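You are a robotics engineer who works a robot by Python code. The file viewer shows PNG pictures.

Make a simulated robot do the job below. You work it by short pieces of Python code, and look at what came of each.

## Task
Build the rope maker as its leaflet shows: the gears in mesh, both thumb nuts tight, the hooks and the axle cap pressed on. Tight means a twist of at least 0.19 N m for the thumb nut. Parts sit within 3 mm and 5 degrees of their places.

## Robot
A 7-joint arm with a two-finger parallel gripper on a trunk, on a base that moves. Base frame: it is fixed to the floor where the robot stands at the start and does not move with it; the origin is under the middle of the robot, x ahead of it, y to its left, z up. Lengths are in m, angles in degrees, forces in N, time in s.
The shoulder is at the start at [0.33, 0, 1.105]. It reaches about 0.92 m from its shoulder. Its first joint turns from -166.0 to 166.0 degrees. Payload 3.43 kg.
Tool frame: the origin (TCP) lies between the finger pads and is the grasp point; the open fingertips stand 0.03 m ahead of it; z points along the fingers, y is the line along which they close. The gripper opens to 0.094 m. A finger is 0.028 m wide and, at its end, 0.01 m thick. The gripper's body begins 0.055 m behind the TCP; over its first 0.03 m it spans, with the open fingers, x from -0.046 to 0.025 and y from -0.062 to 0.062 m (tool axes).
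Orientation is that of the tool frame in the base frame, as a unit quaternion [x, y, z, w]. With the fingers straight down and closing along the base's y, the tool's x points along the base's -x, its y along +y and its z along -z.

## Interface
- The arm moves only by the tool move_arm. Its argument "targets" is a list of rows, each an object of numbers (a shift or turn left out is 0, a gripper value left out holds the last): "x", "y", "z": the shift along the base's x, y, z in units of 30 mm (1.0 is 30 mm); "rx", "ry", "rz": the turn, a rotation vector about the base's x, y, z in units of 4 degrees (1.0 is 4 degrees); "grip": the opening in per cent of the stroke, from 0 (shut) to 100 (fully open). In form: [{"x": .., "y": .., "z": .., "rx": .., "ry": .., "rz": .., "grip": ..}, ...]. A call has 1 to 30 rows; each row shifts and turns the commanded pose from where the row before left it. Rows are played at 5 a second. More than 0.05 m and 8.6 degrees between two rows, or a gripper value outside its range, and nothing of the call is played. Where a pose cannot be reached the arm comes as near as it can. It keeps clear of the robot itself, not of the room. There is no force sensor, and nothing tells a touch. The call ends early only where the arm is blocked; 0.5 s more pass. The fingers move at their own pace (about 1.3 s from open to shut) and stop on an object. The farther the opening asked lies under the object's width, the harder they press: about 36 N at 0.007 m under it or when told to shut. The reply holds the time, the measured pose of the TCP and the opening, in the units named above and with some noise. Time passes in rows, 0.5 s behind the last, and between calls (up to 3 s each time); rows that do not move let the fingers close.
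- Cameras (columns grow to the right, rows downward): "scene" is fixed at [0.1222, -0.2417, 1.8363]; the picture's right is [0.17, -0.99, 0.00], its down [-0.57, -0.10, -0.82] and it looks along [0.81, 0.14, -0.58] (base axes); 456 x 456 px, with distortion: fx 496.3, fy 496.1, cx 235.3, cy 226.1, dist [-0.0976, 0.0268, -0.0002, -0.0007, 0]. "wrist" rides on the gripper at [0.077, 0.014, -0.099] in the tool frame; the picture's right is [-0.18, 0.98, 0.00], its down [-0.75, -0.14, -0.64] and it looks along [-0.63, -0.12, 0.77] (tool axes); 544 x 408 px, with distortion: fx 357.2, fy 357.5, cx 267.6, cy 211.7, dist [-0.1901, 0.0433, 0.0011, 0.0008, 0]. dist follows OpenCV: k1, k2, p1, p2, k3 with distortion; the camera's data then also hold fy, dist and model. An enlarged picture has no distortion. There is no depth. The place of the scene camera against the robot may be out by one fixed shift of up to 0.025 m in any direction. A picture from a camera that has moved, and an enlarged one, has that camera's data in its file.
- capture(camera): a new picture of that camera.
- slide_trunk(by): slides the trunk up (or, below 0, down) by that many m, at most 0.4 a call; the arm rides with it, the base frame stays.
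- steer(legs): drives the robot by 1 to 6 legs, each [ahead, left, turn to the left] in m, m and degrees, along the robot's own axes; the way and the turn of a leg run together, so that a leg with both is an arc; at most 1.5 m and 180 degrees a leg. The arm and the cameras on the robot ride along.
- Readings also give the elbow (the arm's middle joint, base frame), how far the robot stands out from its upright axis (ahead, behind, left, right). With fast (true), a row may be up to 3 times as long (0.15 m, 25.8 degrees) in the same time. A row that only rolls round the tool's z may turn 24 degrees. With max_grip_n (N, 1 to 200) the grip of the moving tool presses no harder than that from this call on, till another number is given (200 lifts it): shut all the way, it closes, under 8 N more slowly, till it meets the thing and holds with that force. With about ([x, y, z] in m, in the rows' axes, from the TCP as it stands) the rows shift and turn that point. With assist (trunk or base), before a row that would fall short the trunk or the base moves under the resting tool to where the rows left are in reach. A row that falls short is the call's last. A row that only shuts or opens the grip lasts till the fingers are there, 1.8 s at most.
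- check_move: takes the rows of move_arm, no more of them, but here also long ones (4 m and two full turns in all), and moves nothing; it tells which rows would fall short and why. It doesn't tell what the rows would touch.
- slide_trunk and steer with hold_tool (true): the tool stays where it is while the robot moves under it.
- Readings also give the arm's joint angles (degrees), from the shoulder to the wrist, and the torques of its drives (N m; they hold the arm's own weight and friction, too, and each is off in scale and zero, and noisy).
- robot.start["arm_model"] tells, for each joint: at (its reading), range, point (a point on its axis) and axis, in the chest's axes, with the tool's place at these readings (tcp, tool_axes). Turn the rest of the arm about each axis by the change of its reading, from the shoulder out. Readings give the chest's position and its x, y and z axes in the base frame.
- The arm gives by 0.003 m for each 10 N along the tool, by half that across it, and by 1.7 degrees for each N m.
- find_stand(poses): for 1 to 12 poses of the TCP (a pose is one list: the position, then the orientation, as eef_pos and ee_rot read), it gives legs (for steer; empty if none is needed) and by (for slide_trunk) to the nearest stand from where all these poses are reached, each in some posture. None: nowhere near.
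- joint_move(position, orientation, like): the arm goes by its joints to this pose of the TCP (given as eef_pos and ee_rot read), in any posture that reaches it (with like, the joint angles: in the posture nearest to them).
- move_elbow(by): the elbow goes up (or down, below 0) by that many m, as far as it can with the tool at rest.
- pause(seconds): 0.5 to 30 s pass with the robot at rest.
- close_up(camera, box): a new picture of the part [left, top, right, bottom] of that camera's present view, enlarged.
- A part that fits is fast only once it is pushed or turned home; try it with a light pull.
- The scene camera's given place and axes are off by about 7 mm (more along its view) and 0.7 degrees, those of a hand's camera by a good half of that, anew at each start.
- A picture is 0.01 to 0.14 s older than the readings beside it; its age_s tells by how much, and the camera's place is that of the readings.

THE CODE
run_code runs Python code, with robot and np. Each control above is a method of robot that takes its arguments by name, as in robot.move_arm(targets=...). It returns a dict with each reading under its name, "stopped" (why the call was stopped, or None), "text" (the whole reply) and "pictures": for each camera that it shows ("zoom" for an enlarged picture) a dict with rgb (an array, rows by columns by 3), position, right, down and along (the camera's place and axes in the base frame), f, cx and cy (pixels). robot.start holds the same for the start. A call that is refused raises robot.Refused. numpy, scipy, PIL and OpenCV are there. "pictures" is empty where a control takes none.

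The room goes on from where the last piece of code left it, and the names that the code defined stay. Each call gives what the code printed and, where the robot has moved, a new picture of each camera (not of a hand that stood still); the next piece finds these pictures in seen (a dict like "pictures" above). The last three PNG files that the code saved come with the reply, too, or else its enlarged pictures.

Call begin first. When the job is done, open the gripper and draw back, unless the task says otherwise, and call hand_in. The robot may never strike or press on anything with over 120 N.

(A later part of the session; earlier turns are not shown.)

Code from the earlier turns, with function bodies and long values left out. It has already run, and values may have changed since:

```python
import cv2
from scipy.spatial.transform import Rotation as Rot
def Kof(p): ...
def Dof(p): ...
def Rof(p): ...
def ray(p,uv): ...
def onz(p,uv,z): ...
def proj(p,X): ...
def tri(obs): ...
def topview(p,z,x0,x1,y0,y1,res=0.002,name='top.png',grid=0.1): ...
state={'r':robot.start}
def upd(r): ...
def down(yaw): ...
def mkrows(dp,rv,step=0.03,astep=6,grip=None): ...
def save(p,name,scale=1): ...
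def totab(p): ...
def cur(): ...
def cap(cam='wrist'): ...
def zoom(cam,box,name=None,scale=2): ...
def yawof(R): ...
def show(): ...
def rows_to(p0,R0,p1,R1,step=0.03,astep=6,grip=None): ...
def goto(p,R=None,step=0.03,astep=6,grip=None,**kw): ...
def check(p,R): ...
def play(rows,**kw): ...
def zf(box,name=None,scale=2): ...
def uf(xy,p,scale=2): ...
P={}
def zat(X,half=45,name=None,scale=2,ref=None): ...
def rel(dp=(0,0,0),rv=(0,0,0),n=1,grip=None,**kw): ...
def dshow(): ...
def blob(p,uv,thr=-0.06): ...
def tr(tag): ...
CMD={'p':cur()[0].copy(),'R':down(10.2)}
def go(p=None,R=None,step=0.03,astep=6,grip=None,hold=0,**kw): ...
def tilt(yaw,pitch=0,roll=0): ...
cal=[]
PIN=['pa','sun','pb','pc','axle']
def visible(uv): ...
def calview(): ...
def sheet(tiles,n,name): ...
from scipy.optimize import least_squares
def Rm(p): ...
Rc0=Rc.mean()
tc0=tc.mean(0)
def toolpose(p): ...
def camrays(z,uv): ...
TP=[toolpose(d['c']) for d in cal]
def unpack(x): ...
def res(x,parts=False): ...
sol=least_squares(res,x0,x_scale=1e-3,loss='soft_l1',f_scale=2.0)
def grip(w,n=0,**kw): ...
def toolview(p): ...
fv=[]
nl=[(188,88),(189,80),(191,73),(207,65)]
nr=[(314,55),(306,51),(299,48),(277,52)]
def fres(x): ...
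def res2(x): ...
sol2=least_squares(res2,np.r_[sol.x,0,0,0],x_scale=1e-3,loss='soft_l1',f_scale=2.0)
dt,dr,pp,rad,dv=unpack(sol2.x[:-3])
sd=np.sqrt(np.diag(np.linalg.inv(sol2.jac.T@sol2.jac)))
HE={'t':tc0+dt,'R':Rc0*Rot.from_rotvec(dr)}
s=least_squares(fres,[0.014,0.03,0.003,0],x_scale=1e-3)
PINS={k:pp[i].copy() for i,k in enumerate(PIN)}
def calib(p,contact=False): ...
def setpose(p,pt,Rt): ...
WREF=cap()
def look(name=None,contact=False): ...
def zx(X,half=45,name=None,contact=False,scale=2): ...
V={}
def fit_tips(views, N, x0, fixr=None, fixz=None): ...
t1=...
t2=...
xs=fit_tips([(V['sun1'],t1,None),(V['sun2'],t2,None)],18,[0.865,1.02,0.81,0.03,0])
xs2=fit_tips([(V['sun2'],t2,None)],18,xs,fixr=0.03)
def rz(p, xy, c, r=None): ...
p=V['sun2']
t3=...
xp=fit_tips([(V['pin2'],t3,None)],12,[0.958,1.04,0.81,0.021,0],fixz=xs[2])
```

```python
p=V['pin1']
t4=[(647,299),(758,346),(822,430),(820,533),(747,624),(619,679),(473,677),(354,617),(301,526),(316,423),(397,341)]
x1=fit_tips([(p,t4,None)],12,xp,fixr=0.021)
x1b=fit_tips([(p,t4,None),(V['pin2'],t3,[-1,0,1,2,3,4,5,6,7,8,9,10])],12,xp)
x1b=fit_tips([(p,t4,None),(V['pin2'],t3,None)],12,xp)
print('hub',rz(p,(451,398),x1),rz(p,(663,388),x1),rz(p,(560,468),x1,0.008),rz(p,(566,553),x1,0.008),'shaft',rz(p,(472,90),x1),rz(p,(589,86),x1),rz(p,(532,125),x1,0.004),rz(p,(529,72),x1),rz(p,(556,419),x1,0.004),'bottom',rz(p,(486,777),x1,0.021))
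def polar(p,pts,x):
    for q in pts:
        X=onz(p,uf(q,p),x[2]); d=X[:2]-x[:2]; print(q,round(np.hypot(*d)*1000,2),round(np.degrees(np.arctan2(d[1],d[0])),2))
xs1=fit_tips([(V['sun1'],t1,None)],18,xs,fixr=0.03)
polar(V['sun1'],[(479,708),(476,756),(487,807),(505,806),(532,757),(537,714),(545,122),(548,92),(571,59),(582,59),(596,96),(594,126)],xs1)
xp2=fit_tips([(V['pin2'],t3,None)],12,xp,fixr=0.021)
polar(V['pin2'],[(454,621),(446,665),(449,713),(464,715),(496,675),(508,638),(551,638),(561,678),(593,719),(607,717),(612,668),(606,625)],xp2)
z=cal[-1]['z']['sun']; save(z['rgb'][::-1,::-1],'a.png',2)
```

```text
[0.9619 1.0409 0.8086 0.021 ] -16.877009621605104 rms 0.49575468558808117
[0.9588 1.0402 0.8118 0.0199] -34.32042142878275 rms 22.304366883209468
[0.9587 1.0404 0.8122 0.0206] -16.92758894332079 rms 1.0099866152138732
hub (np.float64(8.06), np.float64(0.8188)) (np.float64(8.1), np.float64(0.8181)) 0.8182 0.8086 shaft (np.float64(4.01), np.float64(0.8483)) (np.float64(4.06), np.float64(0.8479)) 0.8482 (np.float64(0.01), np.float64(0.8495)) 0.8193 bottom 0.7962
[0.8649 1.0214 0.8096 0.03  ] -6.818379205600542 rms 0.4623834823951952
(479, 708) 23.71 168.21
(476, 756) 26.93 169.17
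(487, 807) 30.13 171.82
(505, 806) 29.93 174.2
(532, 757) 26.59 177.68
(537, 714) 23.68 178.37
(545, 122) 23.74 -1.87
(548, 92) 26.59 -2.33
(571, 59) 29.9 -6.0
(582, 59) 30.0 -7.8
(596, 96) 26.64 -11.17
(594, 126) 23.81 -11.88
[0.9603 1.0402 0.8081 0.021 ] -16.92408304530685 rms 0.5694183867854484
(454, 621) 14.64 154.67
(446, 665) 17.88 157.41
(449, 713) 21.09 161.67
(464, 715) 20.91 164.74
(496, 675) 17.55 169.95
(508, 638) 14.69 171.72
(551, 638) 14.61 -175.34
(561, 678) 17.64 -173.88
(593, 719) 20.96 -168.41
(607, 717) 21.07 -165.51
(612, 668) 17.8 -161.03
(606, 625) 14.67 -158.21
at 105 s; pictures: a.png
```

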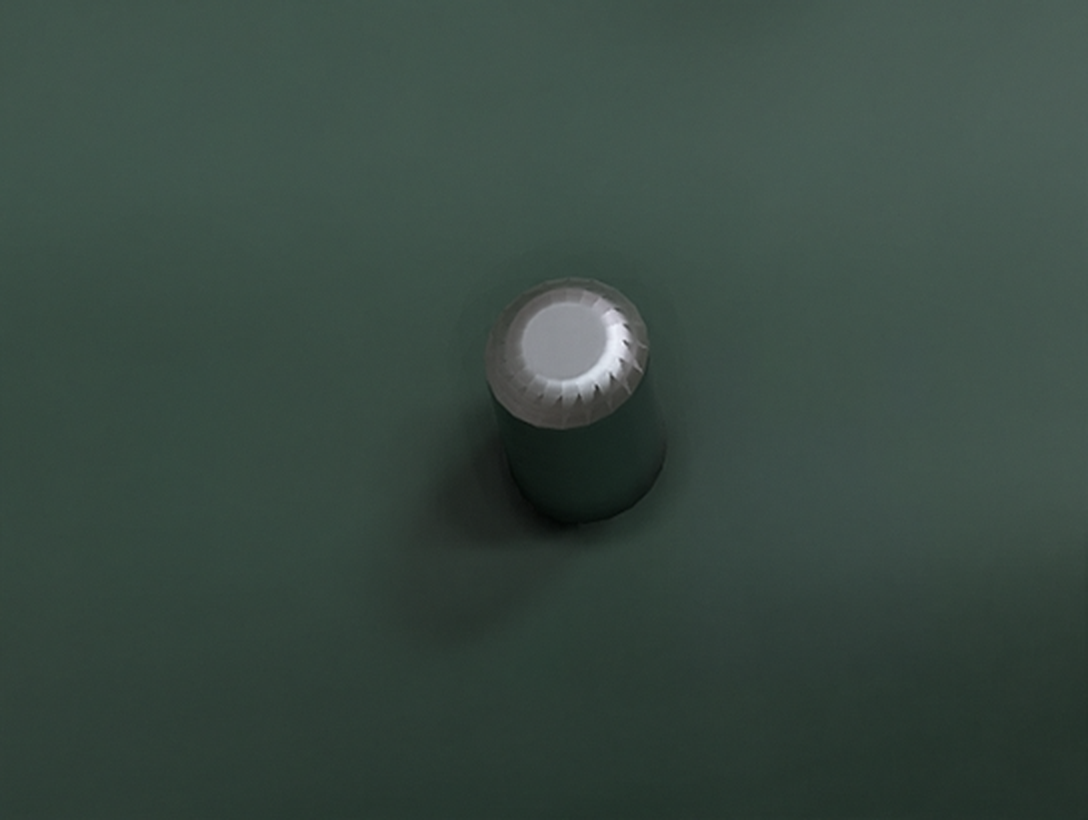

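```python
from scipy.ndimage import map_coordinates
TZ=0.7997
def seg(a,b,n):
    a=np.array(a,float);b=np.array(b,float);t=(np.arange(n)+0.5)/n*0.7+0.15
    return a+(b-a)*t[:,None],np.tile((b-a)/np.linalg.norm(b-a),(n,1))
def gear_outline(N,z,m=0.003):
    rp=m*N/2; rr=rp-1.2*m; rm=rp-0.00058; rt=rp+0.9*m; Ps=[];Ts=[]
    for k in range(N):
        Rk=Rot.from_euler('z',2*np.pi*k/N).as_matrix()
        for s in(-1,1):
            for a,b,n in [((rr,s*0.0021,z),(rm,s*0.00197,z),1),((rm,s*0.00197,z),(rt,s*0.00054,z),2)]:
                Pp,T=seg(a,b,n); Ps.append(Pp@Rk.T);Ts.append(T@Rk.T)
        Ps.append(np.array([[rt,0,z]])@Rk.T);Ts.append(np.array([[0,1.,0]])@Rk.T)
        a=np.pi/N; Ps.append(np.array([[rr*np.cos(a),rr*np.sin(a),z]])@Rk.T);Ts.append(np.array([[-np.sin(a),np.cos(a),0]])@Rk.T)
    return ('pts',np.vstack(Ps),np.vstack(Ts))
def samples(model,pos,R,cam):
    # returns object-frame points and tangents; cam = camera position (world)
    co=R.inv().apply(cam-pos); Ps=[];Ts=[]
    for f in model:
        if f[0]=='pts': Ps.append(f[1]);Ts.append(f[2]); continue
        o=f[-1] if isinstance(f[-1],dict) else {}
        c=np.array(o.get('c',(0,0))); an=np.arctan2(co[1]-c[1],co[0]-c[0])
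        if f[0]=='circ':   # r,z, from,to (deg from the near side)
            r,z,a0,a1=f[1:5]; n=o.get('n',max(6,int(abs(a1-a0)/8))); a=an+np.radians(a0+(a1-a0)*(np.arange(n)+0.5)/n)
            Ps.append(np.c_[c[0]+r*np.cos(a),c[1]+r*np.sin(a),np.full(n,z)]);Ts.append(np.c_[-np.sin(a),np.cos(a),np.zeros(n)])
        if f[0]=='cyl':
            r,z0,z1=f[1:4]; n=o.get('n',10); b=np.arccos(r/np.hypot(*(co[:2]-c)))
            for s in o.get('s',(-1,1)):
                a=an+s*b; Pp,T=seg([c[0]+r*np.cos(a),c[1]+r*np.sin(a),z0],[c[0]+r*np.cos(a),c[1]+r*np.sin(a),z1],n);Ps.append(Pp);Ts.append(T)
    return np.vstack(Ps),np.vstack(Ts)
def pj(p,X):
    if 'dist' in p: return proj(p,X).reshape(-1,2)
    Xc=(X-p['position'])@Rof(p); return Xc[:,:2]/Xc[:,2:]*p['f']+[p['cx'],p['cy']]
def prep(p):
    if '_g' not in p:
        p['_g']=cv2.GaussianBlur(np.sqrt(p['rgb'].astype(np.float32)+4)*16,(0,0),0.9)
    return p['_g']
def findedges(p,uv,nv,W,thr=1.5):
    g=prep(p); s=np.arange(-W-1,W+1.01,0.5); tv=np.c_[-nv[:,1],nv[:,0]]
    prof=0
    for o in(-1.5,0,1.5):
        xy=uv[:,None,:]+nv[:,None,:]*s[None,:,None]+tv[:,None,:]*o
        prof=prof+np.stack([map_coordinates(g[...,c],[xy[...,1],xy[...,0]],order=1,mode='nearest') for c in range(3)],-1)/3
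    d=prof[:,2:]-prof[:,:-2]; dm=d.mean(-1,keepdims=True)
    gr=np.sqrt(dm[...,0]**2+4*((d-dm)**2).mean(-1)); ss=s[1:-1]
    pk=np.zeros_like(gr); pk[:,1:-1]=np.where((gr[:,1:-1]>=gr[:,2:])&(gr[:,1:-1]>=gr[:,:-2]),gr[:,1:-1],0)
    sc=np.sqrt(pk)*np.exp(-0.5*(ss/(0.8*W))**2); j=np.clip(sc.argmax(1),1,len(ss)-2); i=np.arange(len(j))
    a,b,c=gr[i,j-1],gr[i,j],gr[i,j+1]; off=ss[j]+0.5*np.clip(0.5*(a-c)/(a-2*b+c-1e-9),-1,1)
    h,w=g.shape[:2]; ok=(pk[i,j]>thr)&(uv[:,0]>3)&(uv[:,0]<w-4)&(uv[:,1]>3)&(uv[:,1]<h-4)
    return uv+nv*off[:,None],ok
def fit(pics,model,pos,R,free='xyzY',Ws=(14,9,6,4,3,2),prior=None,occ=None,name=None,quiet=False,thr=1.5):
    if isinstance(pics,dict): pics=[pics]
    pos=np.array(pos,float); pos0=pos.copy(); R0=R; idx=['xyzRPY'.index(c) for c in free]; prior=prior or {}
    for W in Ws:
        data=[]
        for p in pics:
            Po,To=samples(model,pos,R,p['position']); Xw=pos+R.apply(Po)
            uv=pj(p,Xw); t=pj(p,Xw+R.apply(To)*1e-4)-uv; t/=np.linalg.norm(t,axis=1)[:,None]; nv=np.c_[-t[:,1],t[:,0]]
            e,ok=findedges(p,uv,nv,W,thr)
            if occ is not None: ok&=~occ(p,Xw,uv)
            data.append((p,Po[ok],e[ok],nv[ok],uv))
        def f(x):
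            v=np.zeros(6); v[idx]=x; pp_=pos+v[:3]; RR=Rot.from_rotvec(v[3:])*R
            o=[((pj(p,pp_+RR.apply(Po))-e)*nv).sum(1) for p,Po,e,nv,_ in data if len(Po)]
            dv=np.r_[pp_-pos0,(RR*R0.inv()).as_rotvec()]
            o.append([dv['xyzRPY'.index(k)]/s*0.5/np.sqrt(8) for k,s in prior.items() for _ in range(8)])
            return np.concatenate(o)
        s=least_squares(f,np.zeros(len(idx)),x_scale=np.array([1e-3]*3+[0.03]*3)[idx],loss='cauchy',f_scale=max(0.7,W/4))
        v=np.zeros(6); v[idx]=s.x; pos=pos+v[:3]; R=Rot.from_rotvec(v[3:])*R
    n=sum(len(d[1]) for d in data); r=s.fun[:n]; inl=np.abs(r)<1.2; tot=sum(len(d[4]) for d in data)
    if not quiet: print('fit',(pos*1000).round(2),'ypr',R.as_euler('ZYX',degrees=True).round(2),'inl %d/%d rms %.2f'%(inl.sum(),tot,np.sqrt(np.mean(r[inl]**2))))
    if name: overlay(pics,model,pos,R,name)
    fit.q=inl.sum()/tot
    return pos,R
def overlay(pics,model,pos,R,name=None,sc=None):
    if isinstance(pics,dict): pics=[pics]
    ims=[]; sc=sc or (2 if len(pics)==1 else 1.3)
    for p in pics:
        im=cv2.resize(p['rgb'],None,fx=sc,fy=sc,interpolation=cv2.INTER_CUBIC)
        Po,_=samples(model,pos,R,p['position'])
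        for u in pj(p,pos+R.apply(Po)):
            cv2.circle(im,tuple(int(round(a*8)) for a in (u+0.5)*sc-0.5),11,(0,255,255) ,-1,cv2.LINE_AA,3)
        ims.append(cv2.resize(im[::-1,::-1],(int(544*sc),int(410*sc))))
    if name: sheet(ims,min(2,len(ims)),name)
    return ims
def Rz(a): return Rot.from_euler('z',a,degrees=True)
I3=Rz(0)
SUN=[gear_outline(18,0.012),('circ',0.0109,0.0215,-80,80),('circ',0.0099,0.0225,-180,180)]
PINION=[gear_outline(12,0.012),('circ',0.00795,0.0215,-80,80),('cyl',0.00397,0.026,0.05),('circ',0.00397,0.0512,-90,90)]
sp,sR=fit(V['sun1'],SUN,[0.8641,1.0211,TZ],Rz(-6.8),name='a.png')
fit(V['sun2'],SUN,[0.8641,1.0211,TZ],Rz(-6.8),name='b.png')
fit(V['pin1'],PINION,[0.9587,1.0404,TZ],Rz(-16.9))
fit(V['pin2'],PINION,[0.9587,1.0404,TZ],Rz(-16.9))
fit([V['pin1'],V['pin2']],PINION,[0.9587,1.0404,TZ],Rz(-16.9),name='c.png');
```

```text
fit [ 864.06 1021.45  799.52] ypr [-6.78  0.    0.  ] inl 208/209 rms 0.38
fit [ 864.59 1020.84  799.11] ypr [-6.85  0.    0.  ] inl 203/209 rms 0.30
fit [ 960.1  1040.77  798.56] ypr [-16.92   0.     0.  ] inl 142/158 rms 0.38
fit [ 959.46 1040.22  798.28] ypr [-16.85   0.     0.  ] inl 140/158 rms 0.40
fit [ 958.68 1040.51  800.12] ypr [-16.88   0.     0.  ] inl 206/316 rms 0.61
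at 105 s; pictures: a.png, b.png, c.png
```

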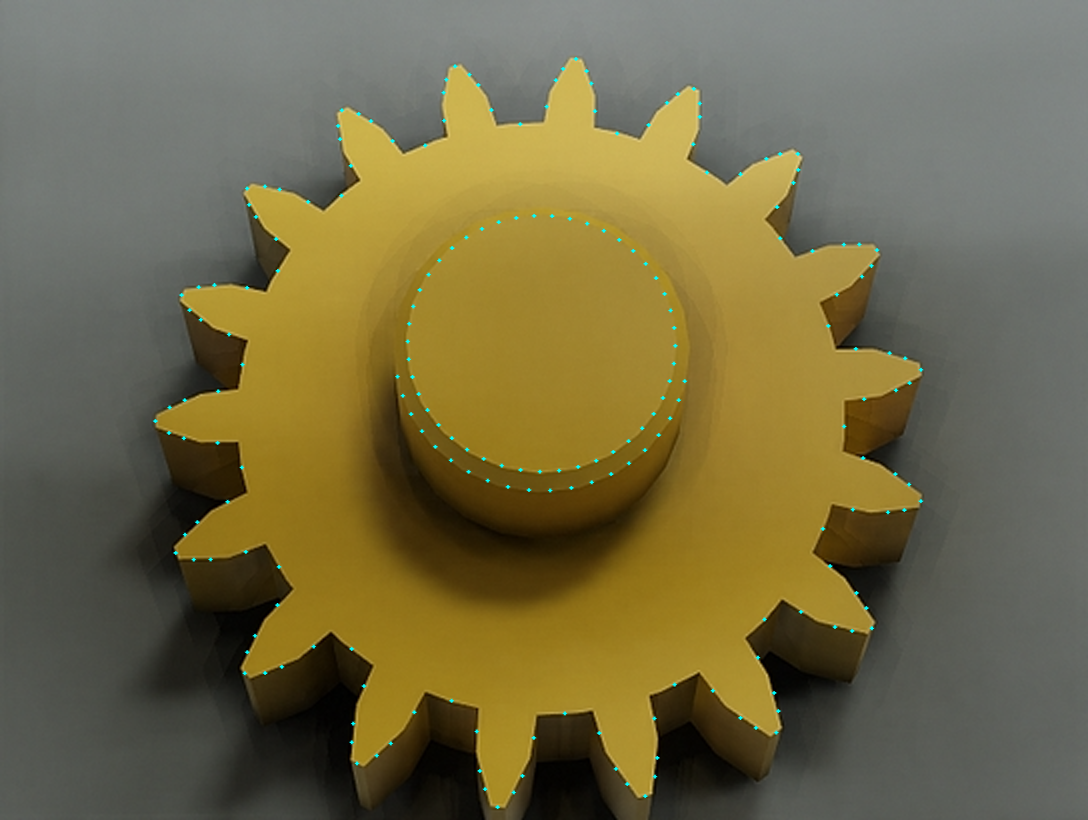

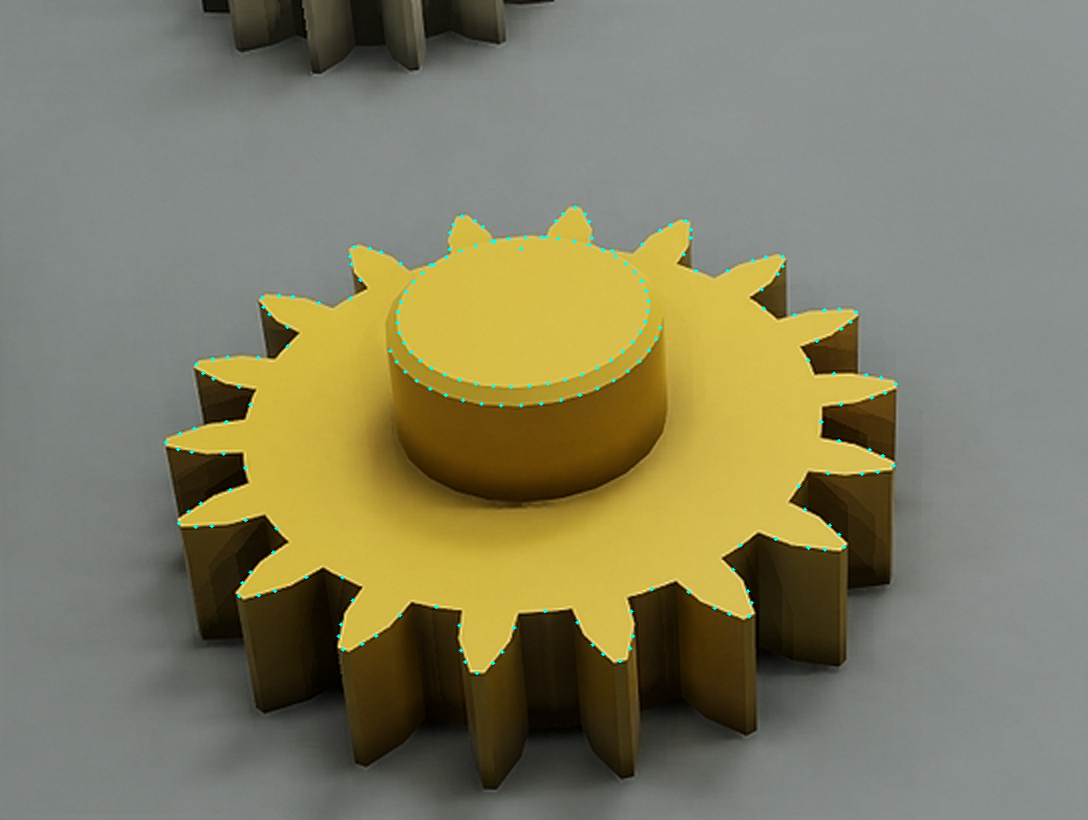

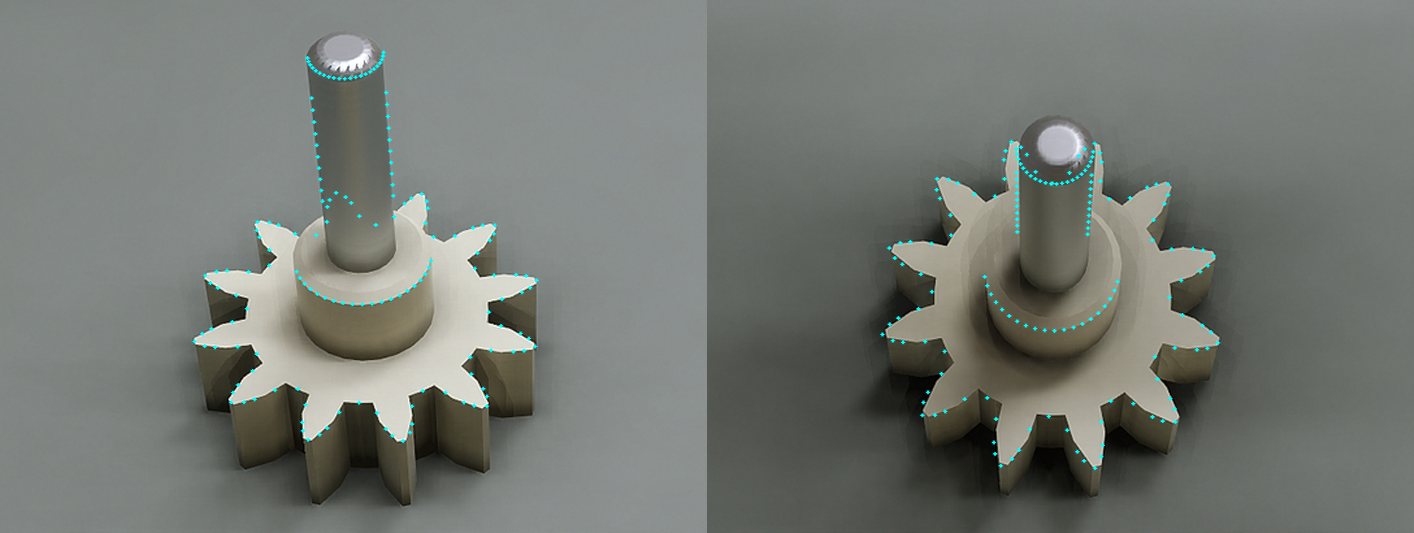

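```python
def calpic(i,p):
    pt,Rt=TP[i]; v=dv[i]; return setpose(p,pt+v[:3],Rot.from_rotvec(v[3:])*Rt)
z=calpic(18,cal[18]['z']['sun']); print('base top',rz(z,(580,523),PINS['sun'],0.00395),'pin top',rz(z,(563,340),PINS['sun']))
byaw=np.degrees(np.arctan2(*(PINS['axle']-PINS['sun'])[[1,0]])); print(byaw)
for k in PIN: print(k,Rz(-byaw).apply(PINS[k]-PINS['sun'])*1000)
go([0.80,1.22,0.94],down(10),hold=2)
for k in ['st1','st2','pil']:
    P[k]=P[k]+(PINS['sun']-P['sun']) if k+'_' not in P else P[k]; P[k+'_']=1
    print(k,Rz(-byaw).apply(P[k]-PINS['sun'])*1000)
V['st1']=zx(P['st1']-[0,0,0.015],50,'a.png');V['st2']=zx(P['st2']-[0,0,0.015],50,'b.png')
Vp={k:zx(PINS[k]) for k in PIN}
go([0.80,1.29,0.92],down(10),hold=2)
V['pil']=zx(P['pil']-[0,0,0.015],50,'c.png'); Vp2={k:zx(PINS[k]) for k in ['pa','sun','pc']}
```

```text
base top 0.8194 pin top (np.float64(0.0), np.float64(0.8315))
-88.94656744610711
pa [-22.4491  39.0004   0.0673]
sun [0. 0. 0.]
pb [44.975   0.002  -0.0687]
pc [-22.5485 -38.9595  -0.0636]
axle [107.9856  -0.      20.0231]
st1 [28.1719 48.9365 30.7944]
st2 [ 28.1794 -47.8649  30.4808]
pil [-55.1353   0.024   22.2513]
at 109 s; pictures: scene, wrist, a.png, b.png, c.png
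```

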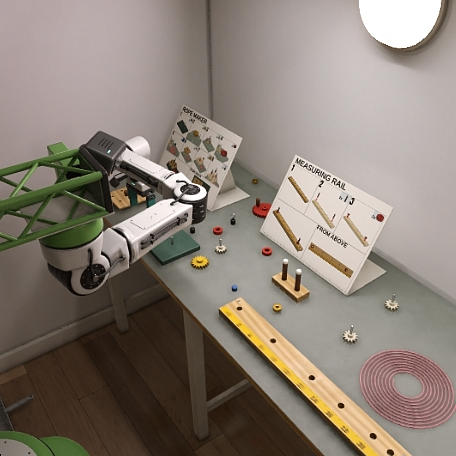

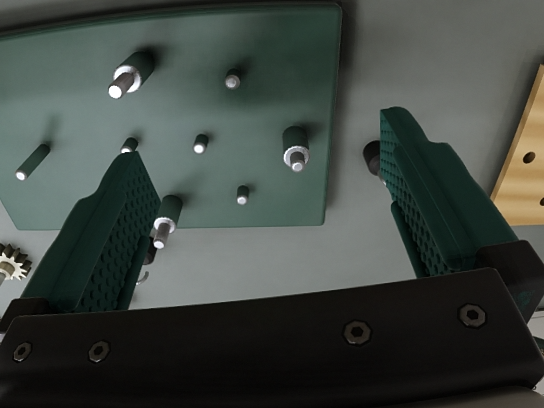

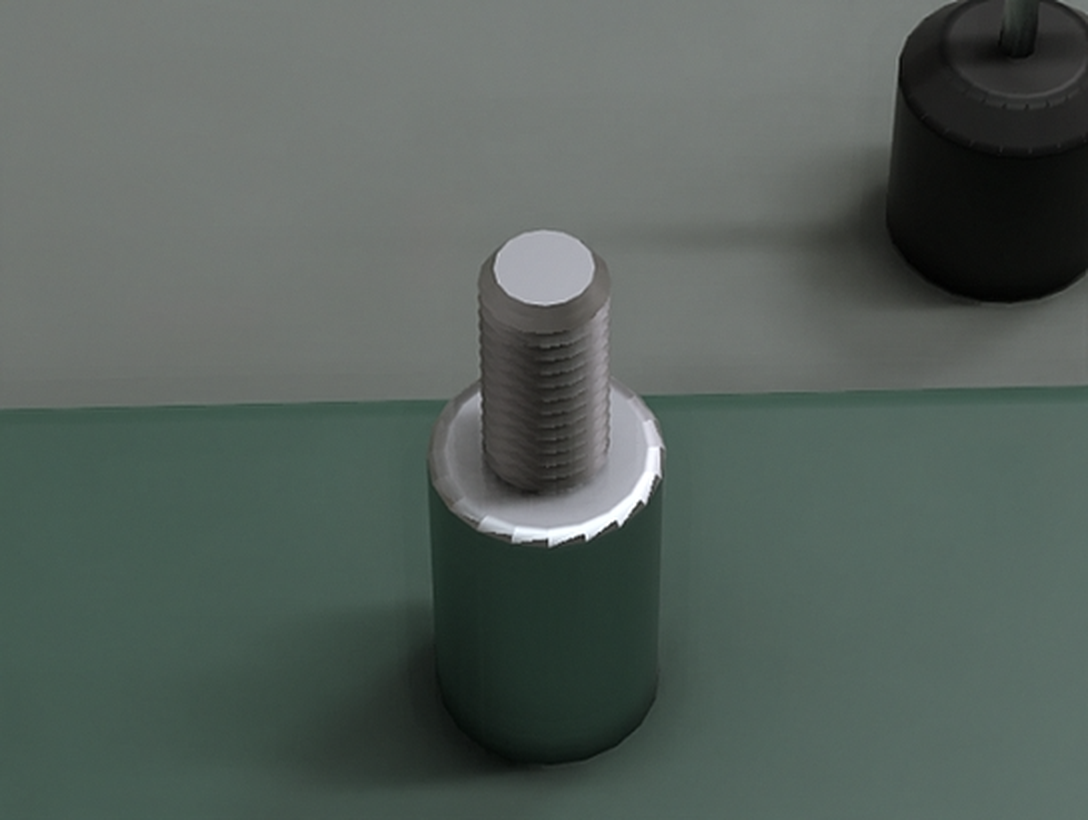

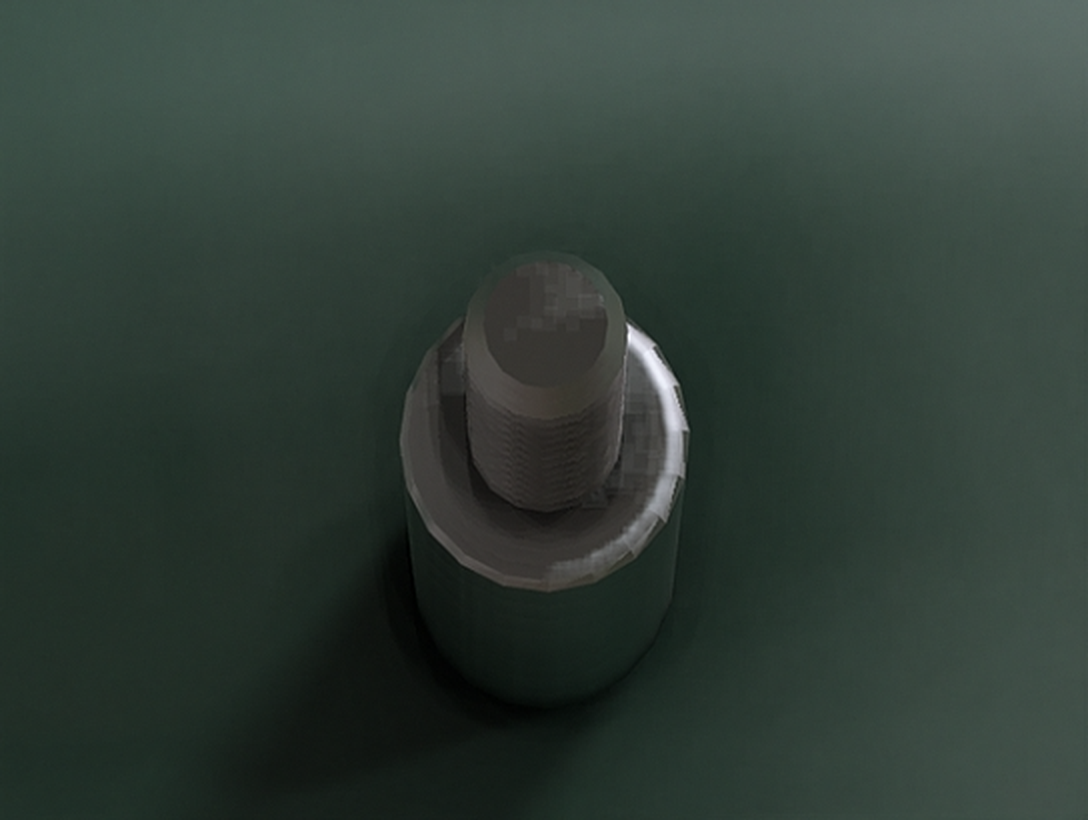

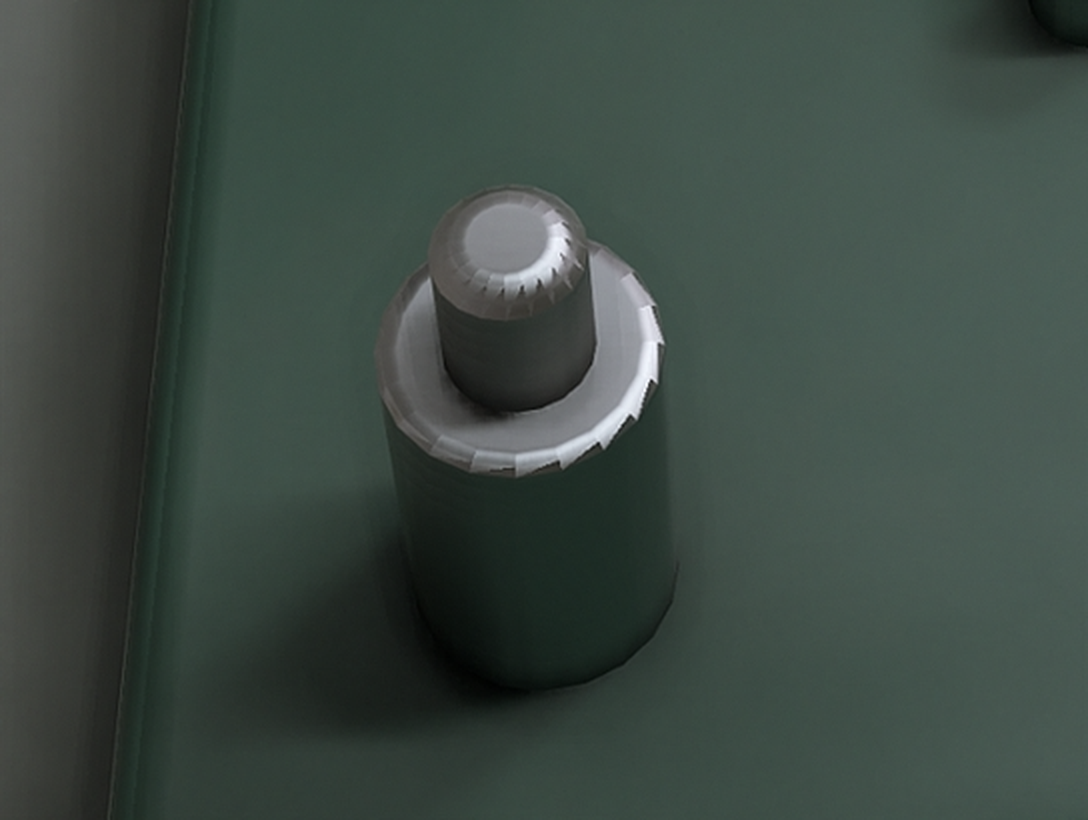

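```python
BP=np.array([PINS['sun'][0],PINS['sun'][1],0.8194]); BR=Rz(byaw)
LOC=dict(sun=(0,0),pb=(0.045,0),pa=(-0.0225,0.03897),pc=(-0.0225,-0.03897),axle=(0.108,0))
def pinmodel(k):
    h=0.0307 if k=='axle' else 0.0107
    return [('circ',0.00392,h,-110,110,dict(c=LOC[k],n=30))]
def bw(k,z=0): return BP+BR.apply([LOC[k][0],LOC[k][1],z])
def repose(p,pos,R,refp,refR):
    # object seen at (pos,R) is really at (refp,refR): correct the picture's pose
    dR=refR*R.inv(); return setpose(p,refp+dR.apply(p['tp']-pos),dR*p['tR'])
M=sum([pinmodel(k) for k in PIN],[])
pos,R=fit(list(Vp.values()),M,BP,BR,free='xyzRPY',prior=dict(R=0.002,P=0.002,Y=0.002),name='a.png')
s1=repose(V['st1'],pos,R,BP,BR); s2=repose(V['st2'],pos,R,BP,BR)
pos,R=fit(list(Vp2.values()),M,BP,BR,free='xyzRPY',prior=dict(R=0.002,P=0.002,Y=0.002))
s3=repose(V['pil'],pos,R,BP,BR)
for p,bot,ring,top,ring_l,ring_r,cham,root in [(s1,(548,765),(548,547),(544,267),(427,460),(666,455),(545,333),(546,493)),(s2,(548,708),(548,590),(546,323),(400,440),(689,432),(546,419),(547,512)),(s3,(541,690),(522,477),(506,239),(375,360),(664,345),(510,320),(520,411))]:
    for r in (0.0075,0.008):
        X=onz(p,uf(bot,p),BP[2]); d=(X-p['position'])[:2]; c=X[:2]+r*d/np.linalg.norm(d)
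        print(r,BR.inv().apply(np.r_[c,0]-BP)[:2]*1000,rz(p,ring_l,c),rz(p,ring_r,c),'ring',rz(p,ring,c,r),'top',rz(p,top,c),'cham',rz(p,cham,c,0.004),'root',rz(p,root,c,0.004))
```

```text
fit [ 828.38 1251.08  819.85] ypr [-89.03  -0.02   0.14] inl 146/750 rms 0.37
fit [ 827.36 1253.35  819.4 ] ypr [-89.03   0.08  -0.04] inl 90/450 rms 0.37
0.0075 [27.9074 48.487 ] (np.float64(7.38), np.float64(0.8428)) (np.float64(7.61), np.float64(0.843)) ring 0.843 top (np.float64(0.08), np.float64(0.8604)) cham 0.8591 root 0.8439
0.008 [27.914  48.9869] (np.float64(7.41), np.float64(0.8422)) (np.float64(7.63), np.float64(0.8424)) ring 0.843 top (np.float64(0.08), np.float64(0.8598)) cham 0.8585 root 0.8433
0.0075 [ 28.3943 -48.4974] (np.float64(7.81), np.float64(0.8456)) (np.float64(7.0), np.float64(0.8471)) ring 0.8433 top (np.float64(0.35), np.float64(0.8605)) cham 0.8591 root 0.844
0.008 [ 28.4169 -47.9979] (np.float64(7.88), np.float64(0.8439)) (np.float64(7.07), np.float64(0.8454)) ring 0.8433 top (np.float64(0.35), np.float64(0.859)) cham 0.8574 root 0.8422
0.0075 [-57.0978  -0.0343] (np.float64(6.19), np.float64(0.8443)) (np.float64(8.6), np.float64(0.8422)) ring 0.8428 top (np.float64(1.16), np.float64(0.8531)) cham 0.8519 root 0.8432
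0.008 [-57.1682   0.4607] (np.float64(6.22), np.float64(0.8434)) (np.float64(8.64), np.float64(0.8414)) ring 0.8428 top (np.float64(1.17), np.float64(0.8523)) cham 0.8511 root 0.8423
at 109 s; pictures: a.png
```

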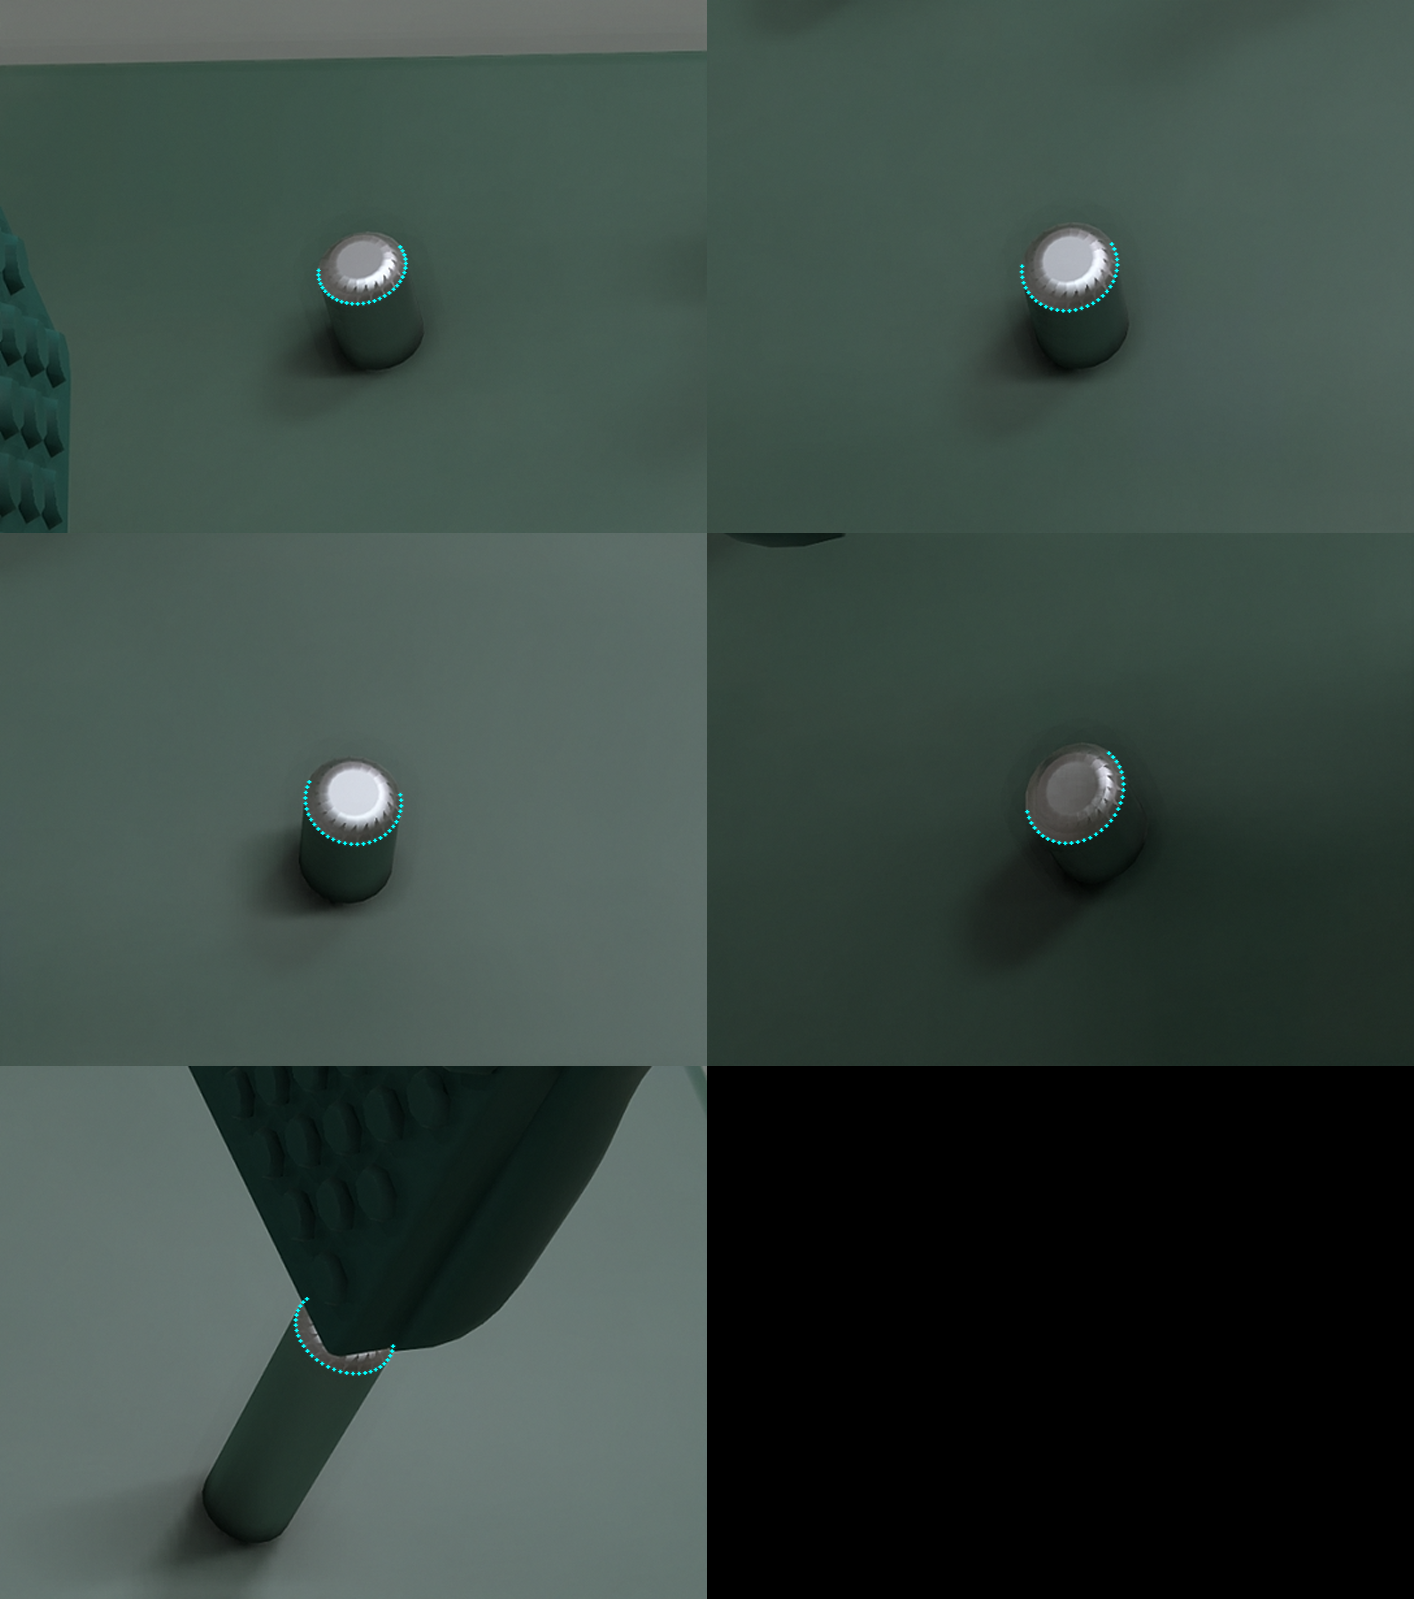

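```python
LOC.update(st1=(0.028,0.0485),st2=(0.028,-0.0485),pil=(-0.056,0))
def pinmodel(k):
    c=LOC[k]
    if k in('st1','st2'): return [('circ',0.0075,0.0236,-100,100,dict(c=c,n=30)),('circ',0.003,0.041,-180,180,dict(c=c,n=24)),('cyl',0.0075,0.004,0.022,dict(c=c,n=6))]
    if k=='pil': return [('circ',0.0075,0.0236,-100,100,dict(c=c,n=30)),('circ',0.00395,0.0325,-110,110,dict(c=c,n=24)),('cyl',0.0075,0.004,0.022,dict(c=c,n=6))]
    h=0.0307 if k=='axle' else 0.0107
    return [('circ',0.00392,h,-110,110,dict(c=c,n=30))]
HELD={'cyl':[],'pos':None,'R':None}   # occluding cylinders of the held part: (r,z0,z1) in part frame
def occ_f(p,Xw,uv=None,held=False,m=0.0012):
    Xt=p['tR'].inv().apply(Xw-p['tp']); o=HE['t']; t=np.linspace(0.15,0.985,120)
    Q=o+(Xt[:,None,:]-o)*t[None,:,None]; w=p['open']/2; ay=np.abs(Q[...,1]); z=Q[...,2]
    th=np.where(z>0.017,0.0105,0.0145+np.clip(0.017-z,0,1)*0.15)
    h=(np.abs(Q[...,0])<0.0145+m)&(z<0.03+m)&(ay>w-m)&(ay<w+th+m)
    h|=(z<-0.052)&(Q[...,0]<0.027)&(ay<0.065)
    if held and HELD['pos'] is not None:
        Qp=HELD['R'].inv().apply((Q-HELD['pos']).reshape(-1,3)).reshape(Q.shape)
        for c in HELD['cyl']:
            cx,cy=c[3] if len(c)>3 else (0,0)
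            h|=(np.hypot(Qp[...,0]-cx,Qp[...,1]-cy)<c[0]+m)&(Qp[...,2]>c[1]-m)&(Qp[...,2]<c[2]+m)
        for b in HELD.get('box',[]):
            h|=np.all((Qp>np.array(b[0])-m)&(Qp<np.array(b[1])+m),-1)
    return h.any(1)
def occ_h(p,Xw,uv=None): return occ_f(p,Xw,uv,True)
def intool(p,pos,R): return p['tR'].inv().apply(pos-p['tp']),p['tR'].inv()*R
RB=Rot.from_euler('x',0.38,degrees=True)   # the tool stands 0.38 deg off its commanded pose about its own x
def dn(yaw): return down(yaw)*RB
go([0.83,1.22,0.95]); 
go([0.8643,1.0212,0.93],dn(10),grip=42)
go([0.8643,1.0212,0.862],hold=2); show()
z=zx([0.8643,1.0212,0.811],90); sp,sR=fit(z,SUN,[0.8643,1.0212,0.799],Rz(-6.8),occ=occ_f,name='a.png'); print(intool(z,sp,sR)[0]*1000)
```

```text
t 112.4 tcp [0.8623 1.0214 0.8605] ypr [10.2   0.14  0.08] open 0.0393 q [28.8, 80.1, -92.8, 122.3, 80.3, -92.9, 82.3] elb [0.778 0.687 1.058] chest [0.44  0.835 1.122]
fit [ 863.93 1021.01  799.87] ypr [-6.78  0.    0.  ] inl 166/209 rms 0.37
[-0.3936  0.3457 62.1997]
at 112 s; pictures: scene, wrist, a.png
```

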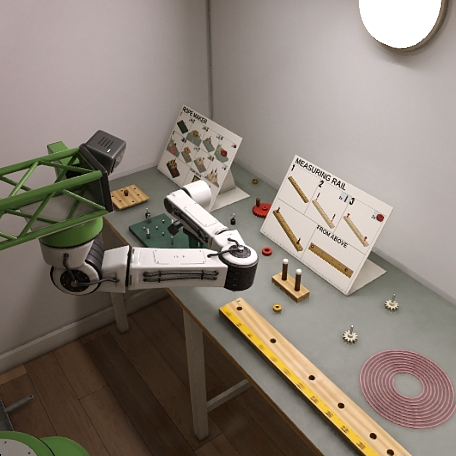

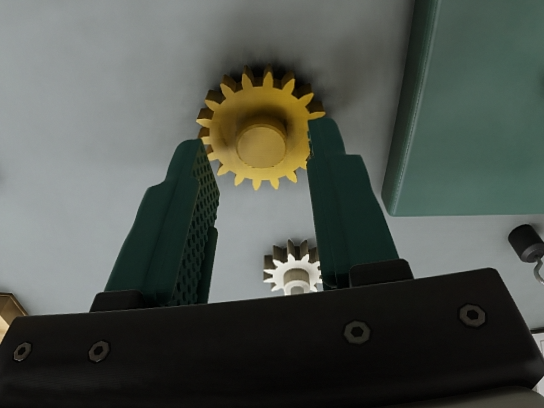

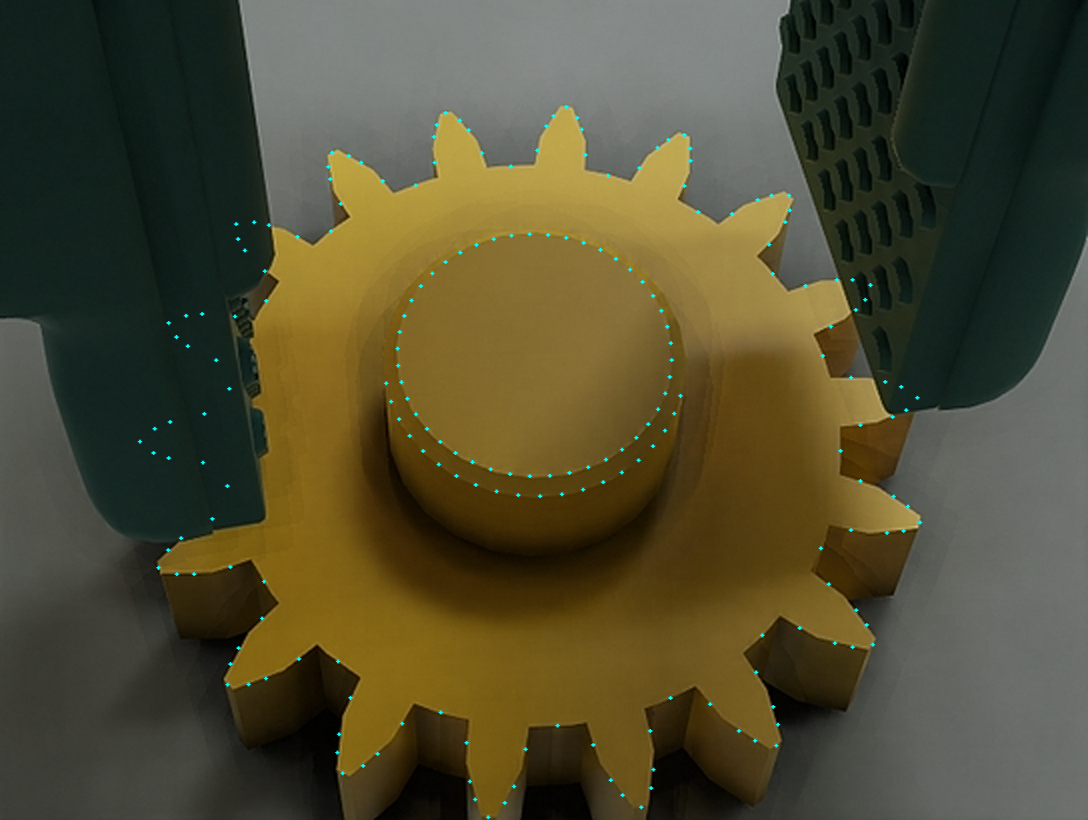

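```python
def shift(d,**kw): return go(CMD['p']+np.array(d,float),**kw)
shift([0,0,-0.019],step=0.008,hold=1)
z=zx([0.8643,1.0212,0.811],90); sp,sR=fit(z,SUN,sp,sR,occ=occ_f,Ws=(20,14,9,6,4,3,2)); print(intool(z,sp,sR)[0]*1000)
grip(0,3,max_grip_n=25); print(state['r']['opening'])
z=zx([0.8643,1.0212,0.811],90); sp,sR=fit(z,SUN,sp,sR,occ=occ_f); print(intool(z,sp,sR)[0]*1000)
hp,hR=intool(z,sp,sR)
shift([0,0,0.05],step=0.012,hold=1)
def inhand(model,hp,hR,half=90,zc=0.012,name='a.png',free='xyzRPY',prior=None,contact=False,Ws=(14,9,6,4,3,2),occ=occ_f):
    pt,Rt=cur(); z=zx(pt+Rt.apply(hp+hR.apply([0,0,zc])),half,contact=contact)
    pos,R=fit(z,model,z['tp']+z['tR'].apply(hp),z['tR']*hR,free=free,occ=occ,name=name,prior=prior,Ws=Ws)
    hp,hR=intool(z,pos,R); print('in hand',(hp*1000).round(2),(Rot.from_quat([0,1,0,0])*hR).as_euler('ZYX',degrees=True).round(2),'open',z['open'])
    return hp,hR
hp,hR=inhand(SUN,hp,hR)
```

```text
fit [ 863.89 1020.95  799.6 ] ypr [-6.71  0.    0.  ] inl 137/209 rms 0.44
[-0.1562  0.0127 43.0793]
0.0211
fit [ 864.16 1021.16  799.35] ypr [-6.66  0.    0.  ] inl 98/209 rms 0.44
[-0.619   0.1714 43.3968]
fit [ 863.81 1021.16  849.34] ypr [-6.73 -0.07  0.11] inl 103/209 rms 0.47
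in hand [-0.71  0.2  43.46] [-16.78  -0.28   0.26] open 0.0211
at 118 s; pictures: scene, wrist, a.png
```

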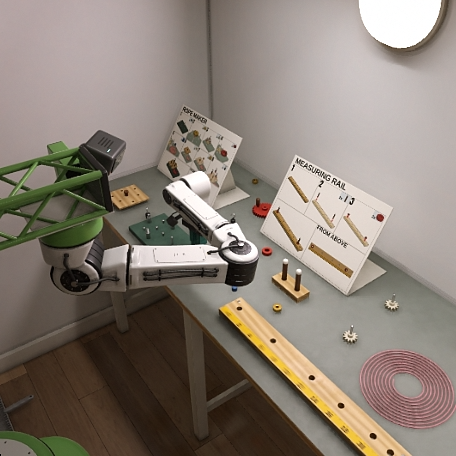

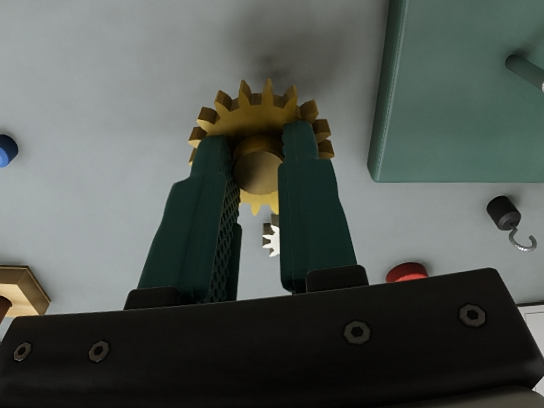

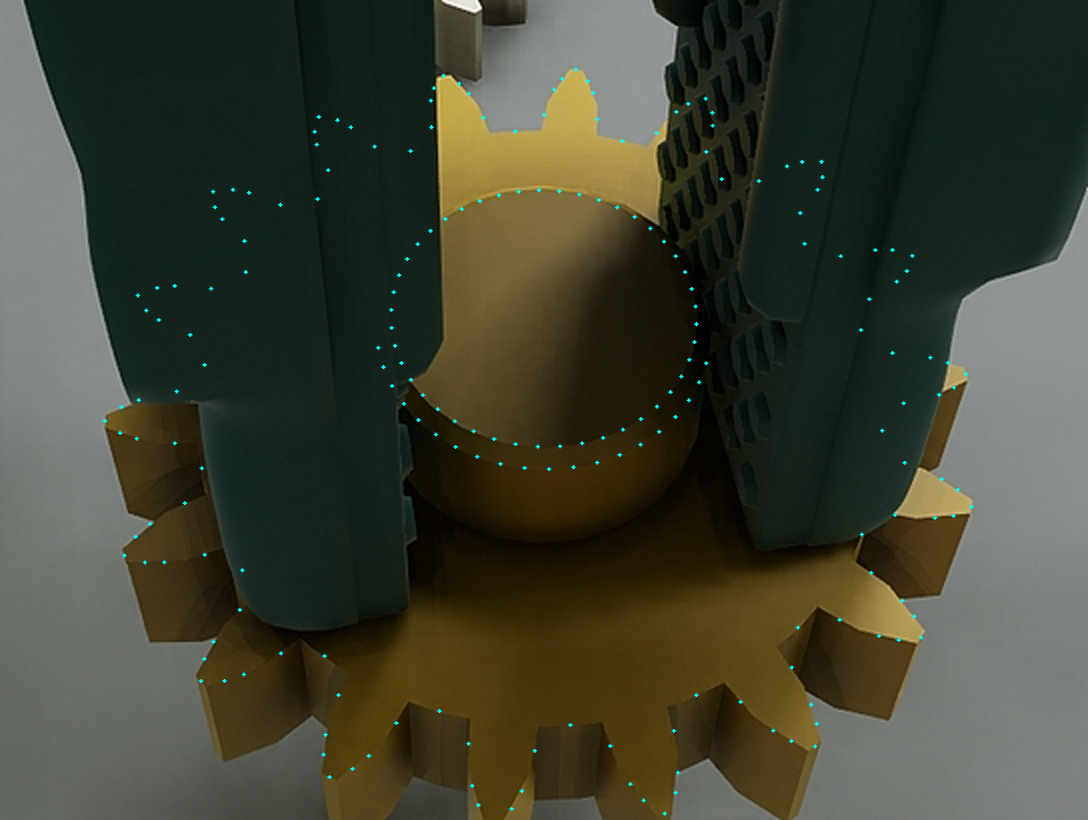

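```python
HELD.update(cyl=[(0.0297,0,0.012),(0.011,0.012,0.0225)],pos=hp,R=hR,box=[])
FZ=dict(sun=0.0107,pa=0.0107,pb=0.0107,pc=0.0107,axle=0.0307,st1=0.027,st2=0.027,pil=0.024)
def viewnow():
    pt,Rt=cur(); ref=setpose(WREF,pt,Rt); ref['open']=state['r']['opening']; return ref
def visfrac(model,pos,R):
    ref=viewnow(); Po,_=samples(model,pos,R,ref['position']); X=pos+R.apply(Po); uv=pj(ref,X)
    Xc=(X-ref['position'])@Rof(ref)
    ok=(uv[:,0]>4)&(uv[:,0]<540)&(uv[:,1]>4)&(uv[:,1]<290)&(Xc[:,2]>0)&(np.hypot(Xc[:,0],Xc[:,1])<1.3*Xc[:,2])&~occ_h(ref,X)
    return ok.mean()
def locbase(keys,name='b.png',contact=False,models=None,Ws=(30,20,14,9,6,4,3,2)):
    models=models or {k:pinmodel(k) for k in keys}
    ks=[k for k in keys if visfrac(models[k],BP,BR)>0.45]
    if not ks: print('nothing visible'); return None
    zs=[zx(bw(k,FZ[k]),50,contact=contact) for k in ks]
    M=sum([models[k] for k in ks],[])
    pos,R=fit(zs,M,BP,BR,free='xyzRPY',prior=dict(R=0.0015,P=0.0015,Y=0.002,z=0.001),occ=occ_h,Ws=Ws,name=name); print(ks)
    return zs[0],pos,R
def partoff(z,pos,R,k,zt=0.0):
    # where the held part stands in the base's frame, against place k (table axes, m)
    pw=z['tp']+z['tR'].apply(HELD['pos']); tg=pos+R.apply([LOC[k][0],LOC[k][1],zt]); Rw=z['tR']*HELD['R']
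    e=pw-tg; ypr=(Rw*(R*BR.inv()).inv()).as_euler('ZYX',degrees=True); print('part - place',(e*1000).round(2),'ypr',ypr.round(2)); return e,ypr
def tcp_for(X,R): return np.array(X)-(R*RB.inv()).apply(HELD['pos'])
go([0.8643,1.0212,0.93]); go(tcp_for(bw('sun',0.066),dn(10)),dn(10))
go(tcp_for(bw('sun',0.017),dn(10)),step=0.012,hold=2); show()
L=locbase(['pa','pb','pc','axle','st1','st2','pil']); e,_=partoff(*L,'sun')
```

```text
t 122.1 tcp [0.8255 1.2507 0.8783] ypr [10.2   0.14  0.08] open 0.0211 q [-6.4, 81.0, -87.2, 98.4, 81.6, -94.1, 93.2] elb [0.803 0.907 1.063] chest [0.44  0.835 1.122]
fit [ 827.96 1252.28  820.89] ypr [-89.06   0.01   0.11] inl 204/1110 rms 0.57
['pb', 'pc', 'axle', 'st2', 'pil']
part - place [-1.44 -0.57 15.16] ypr [-6.56 -0.15  0.11]
at 122 s; pictures: scene, wrist, b.png
```

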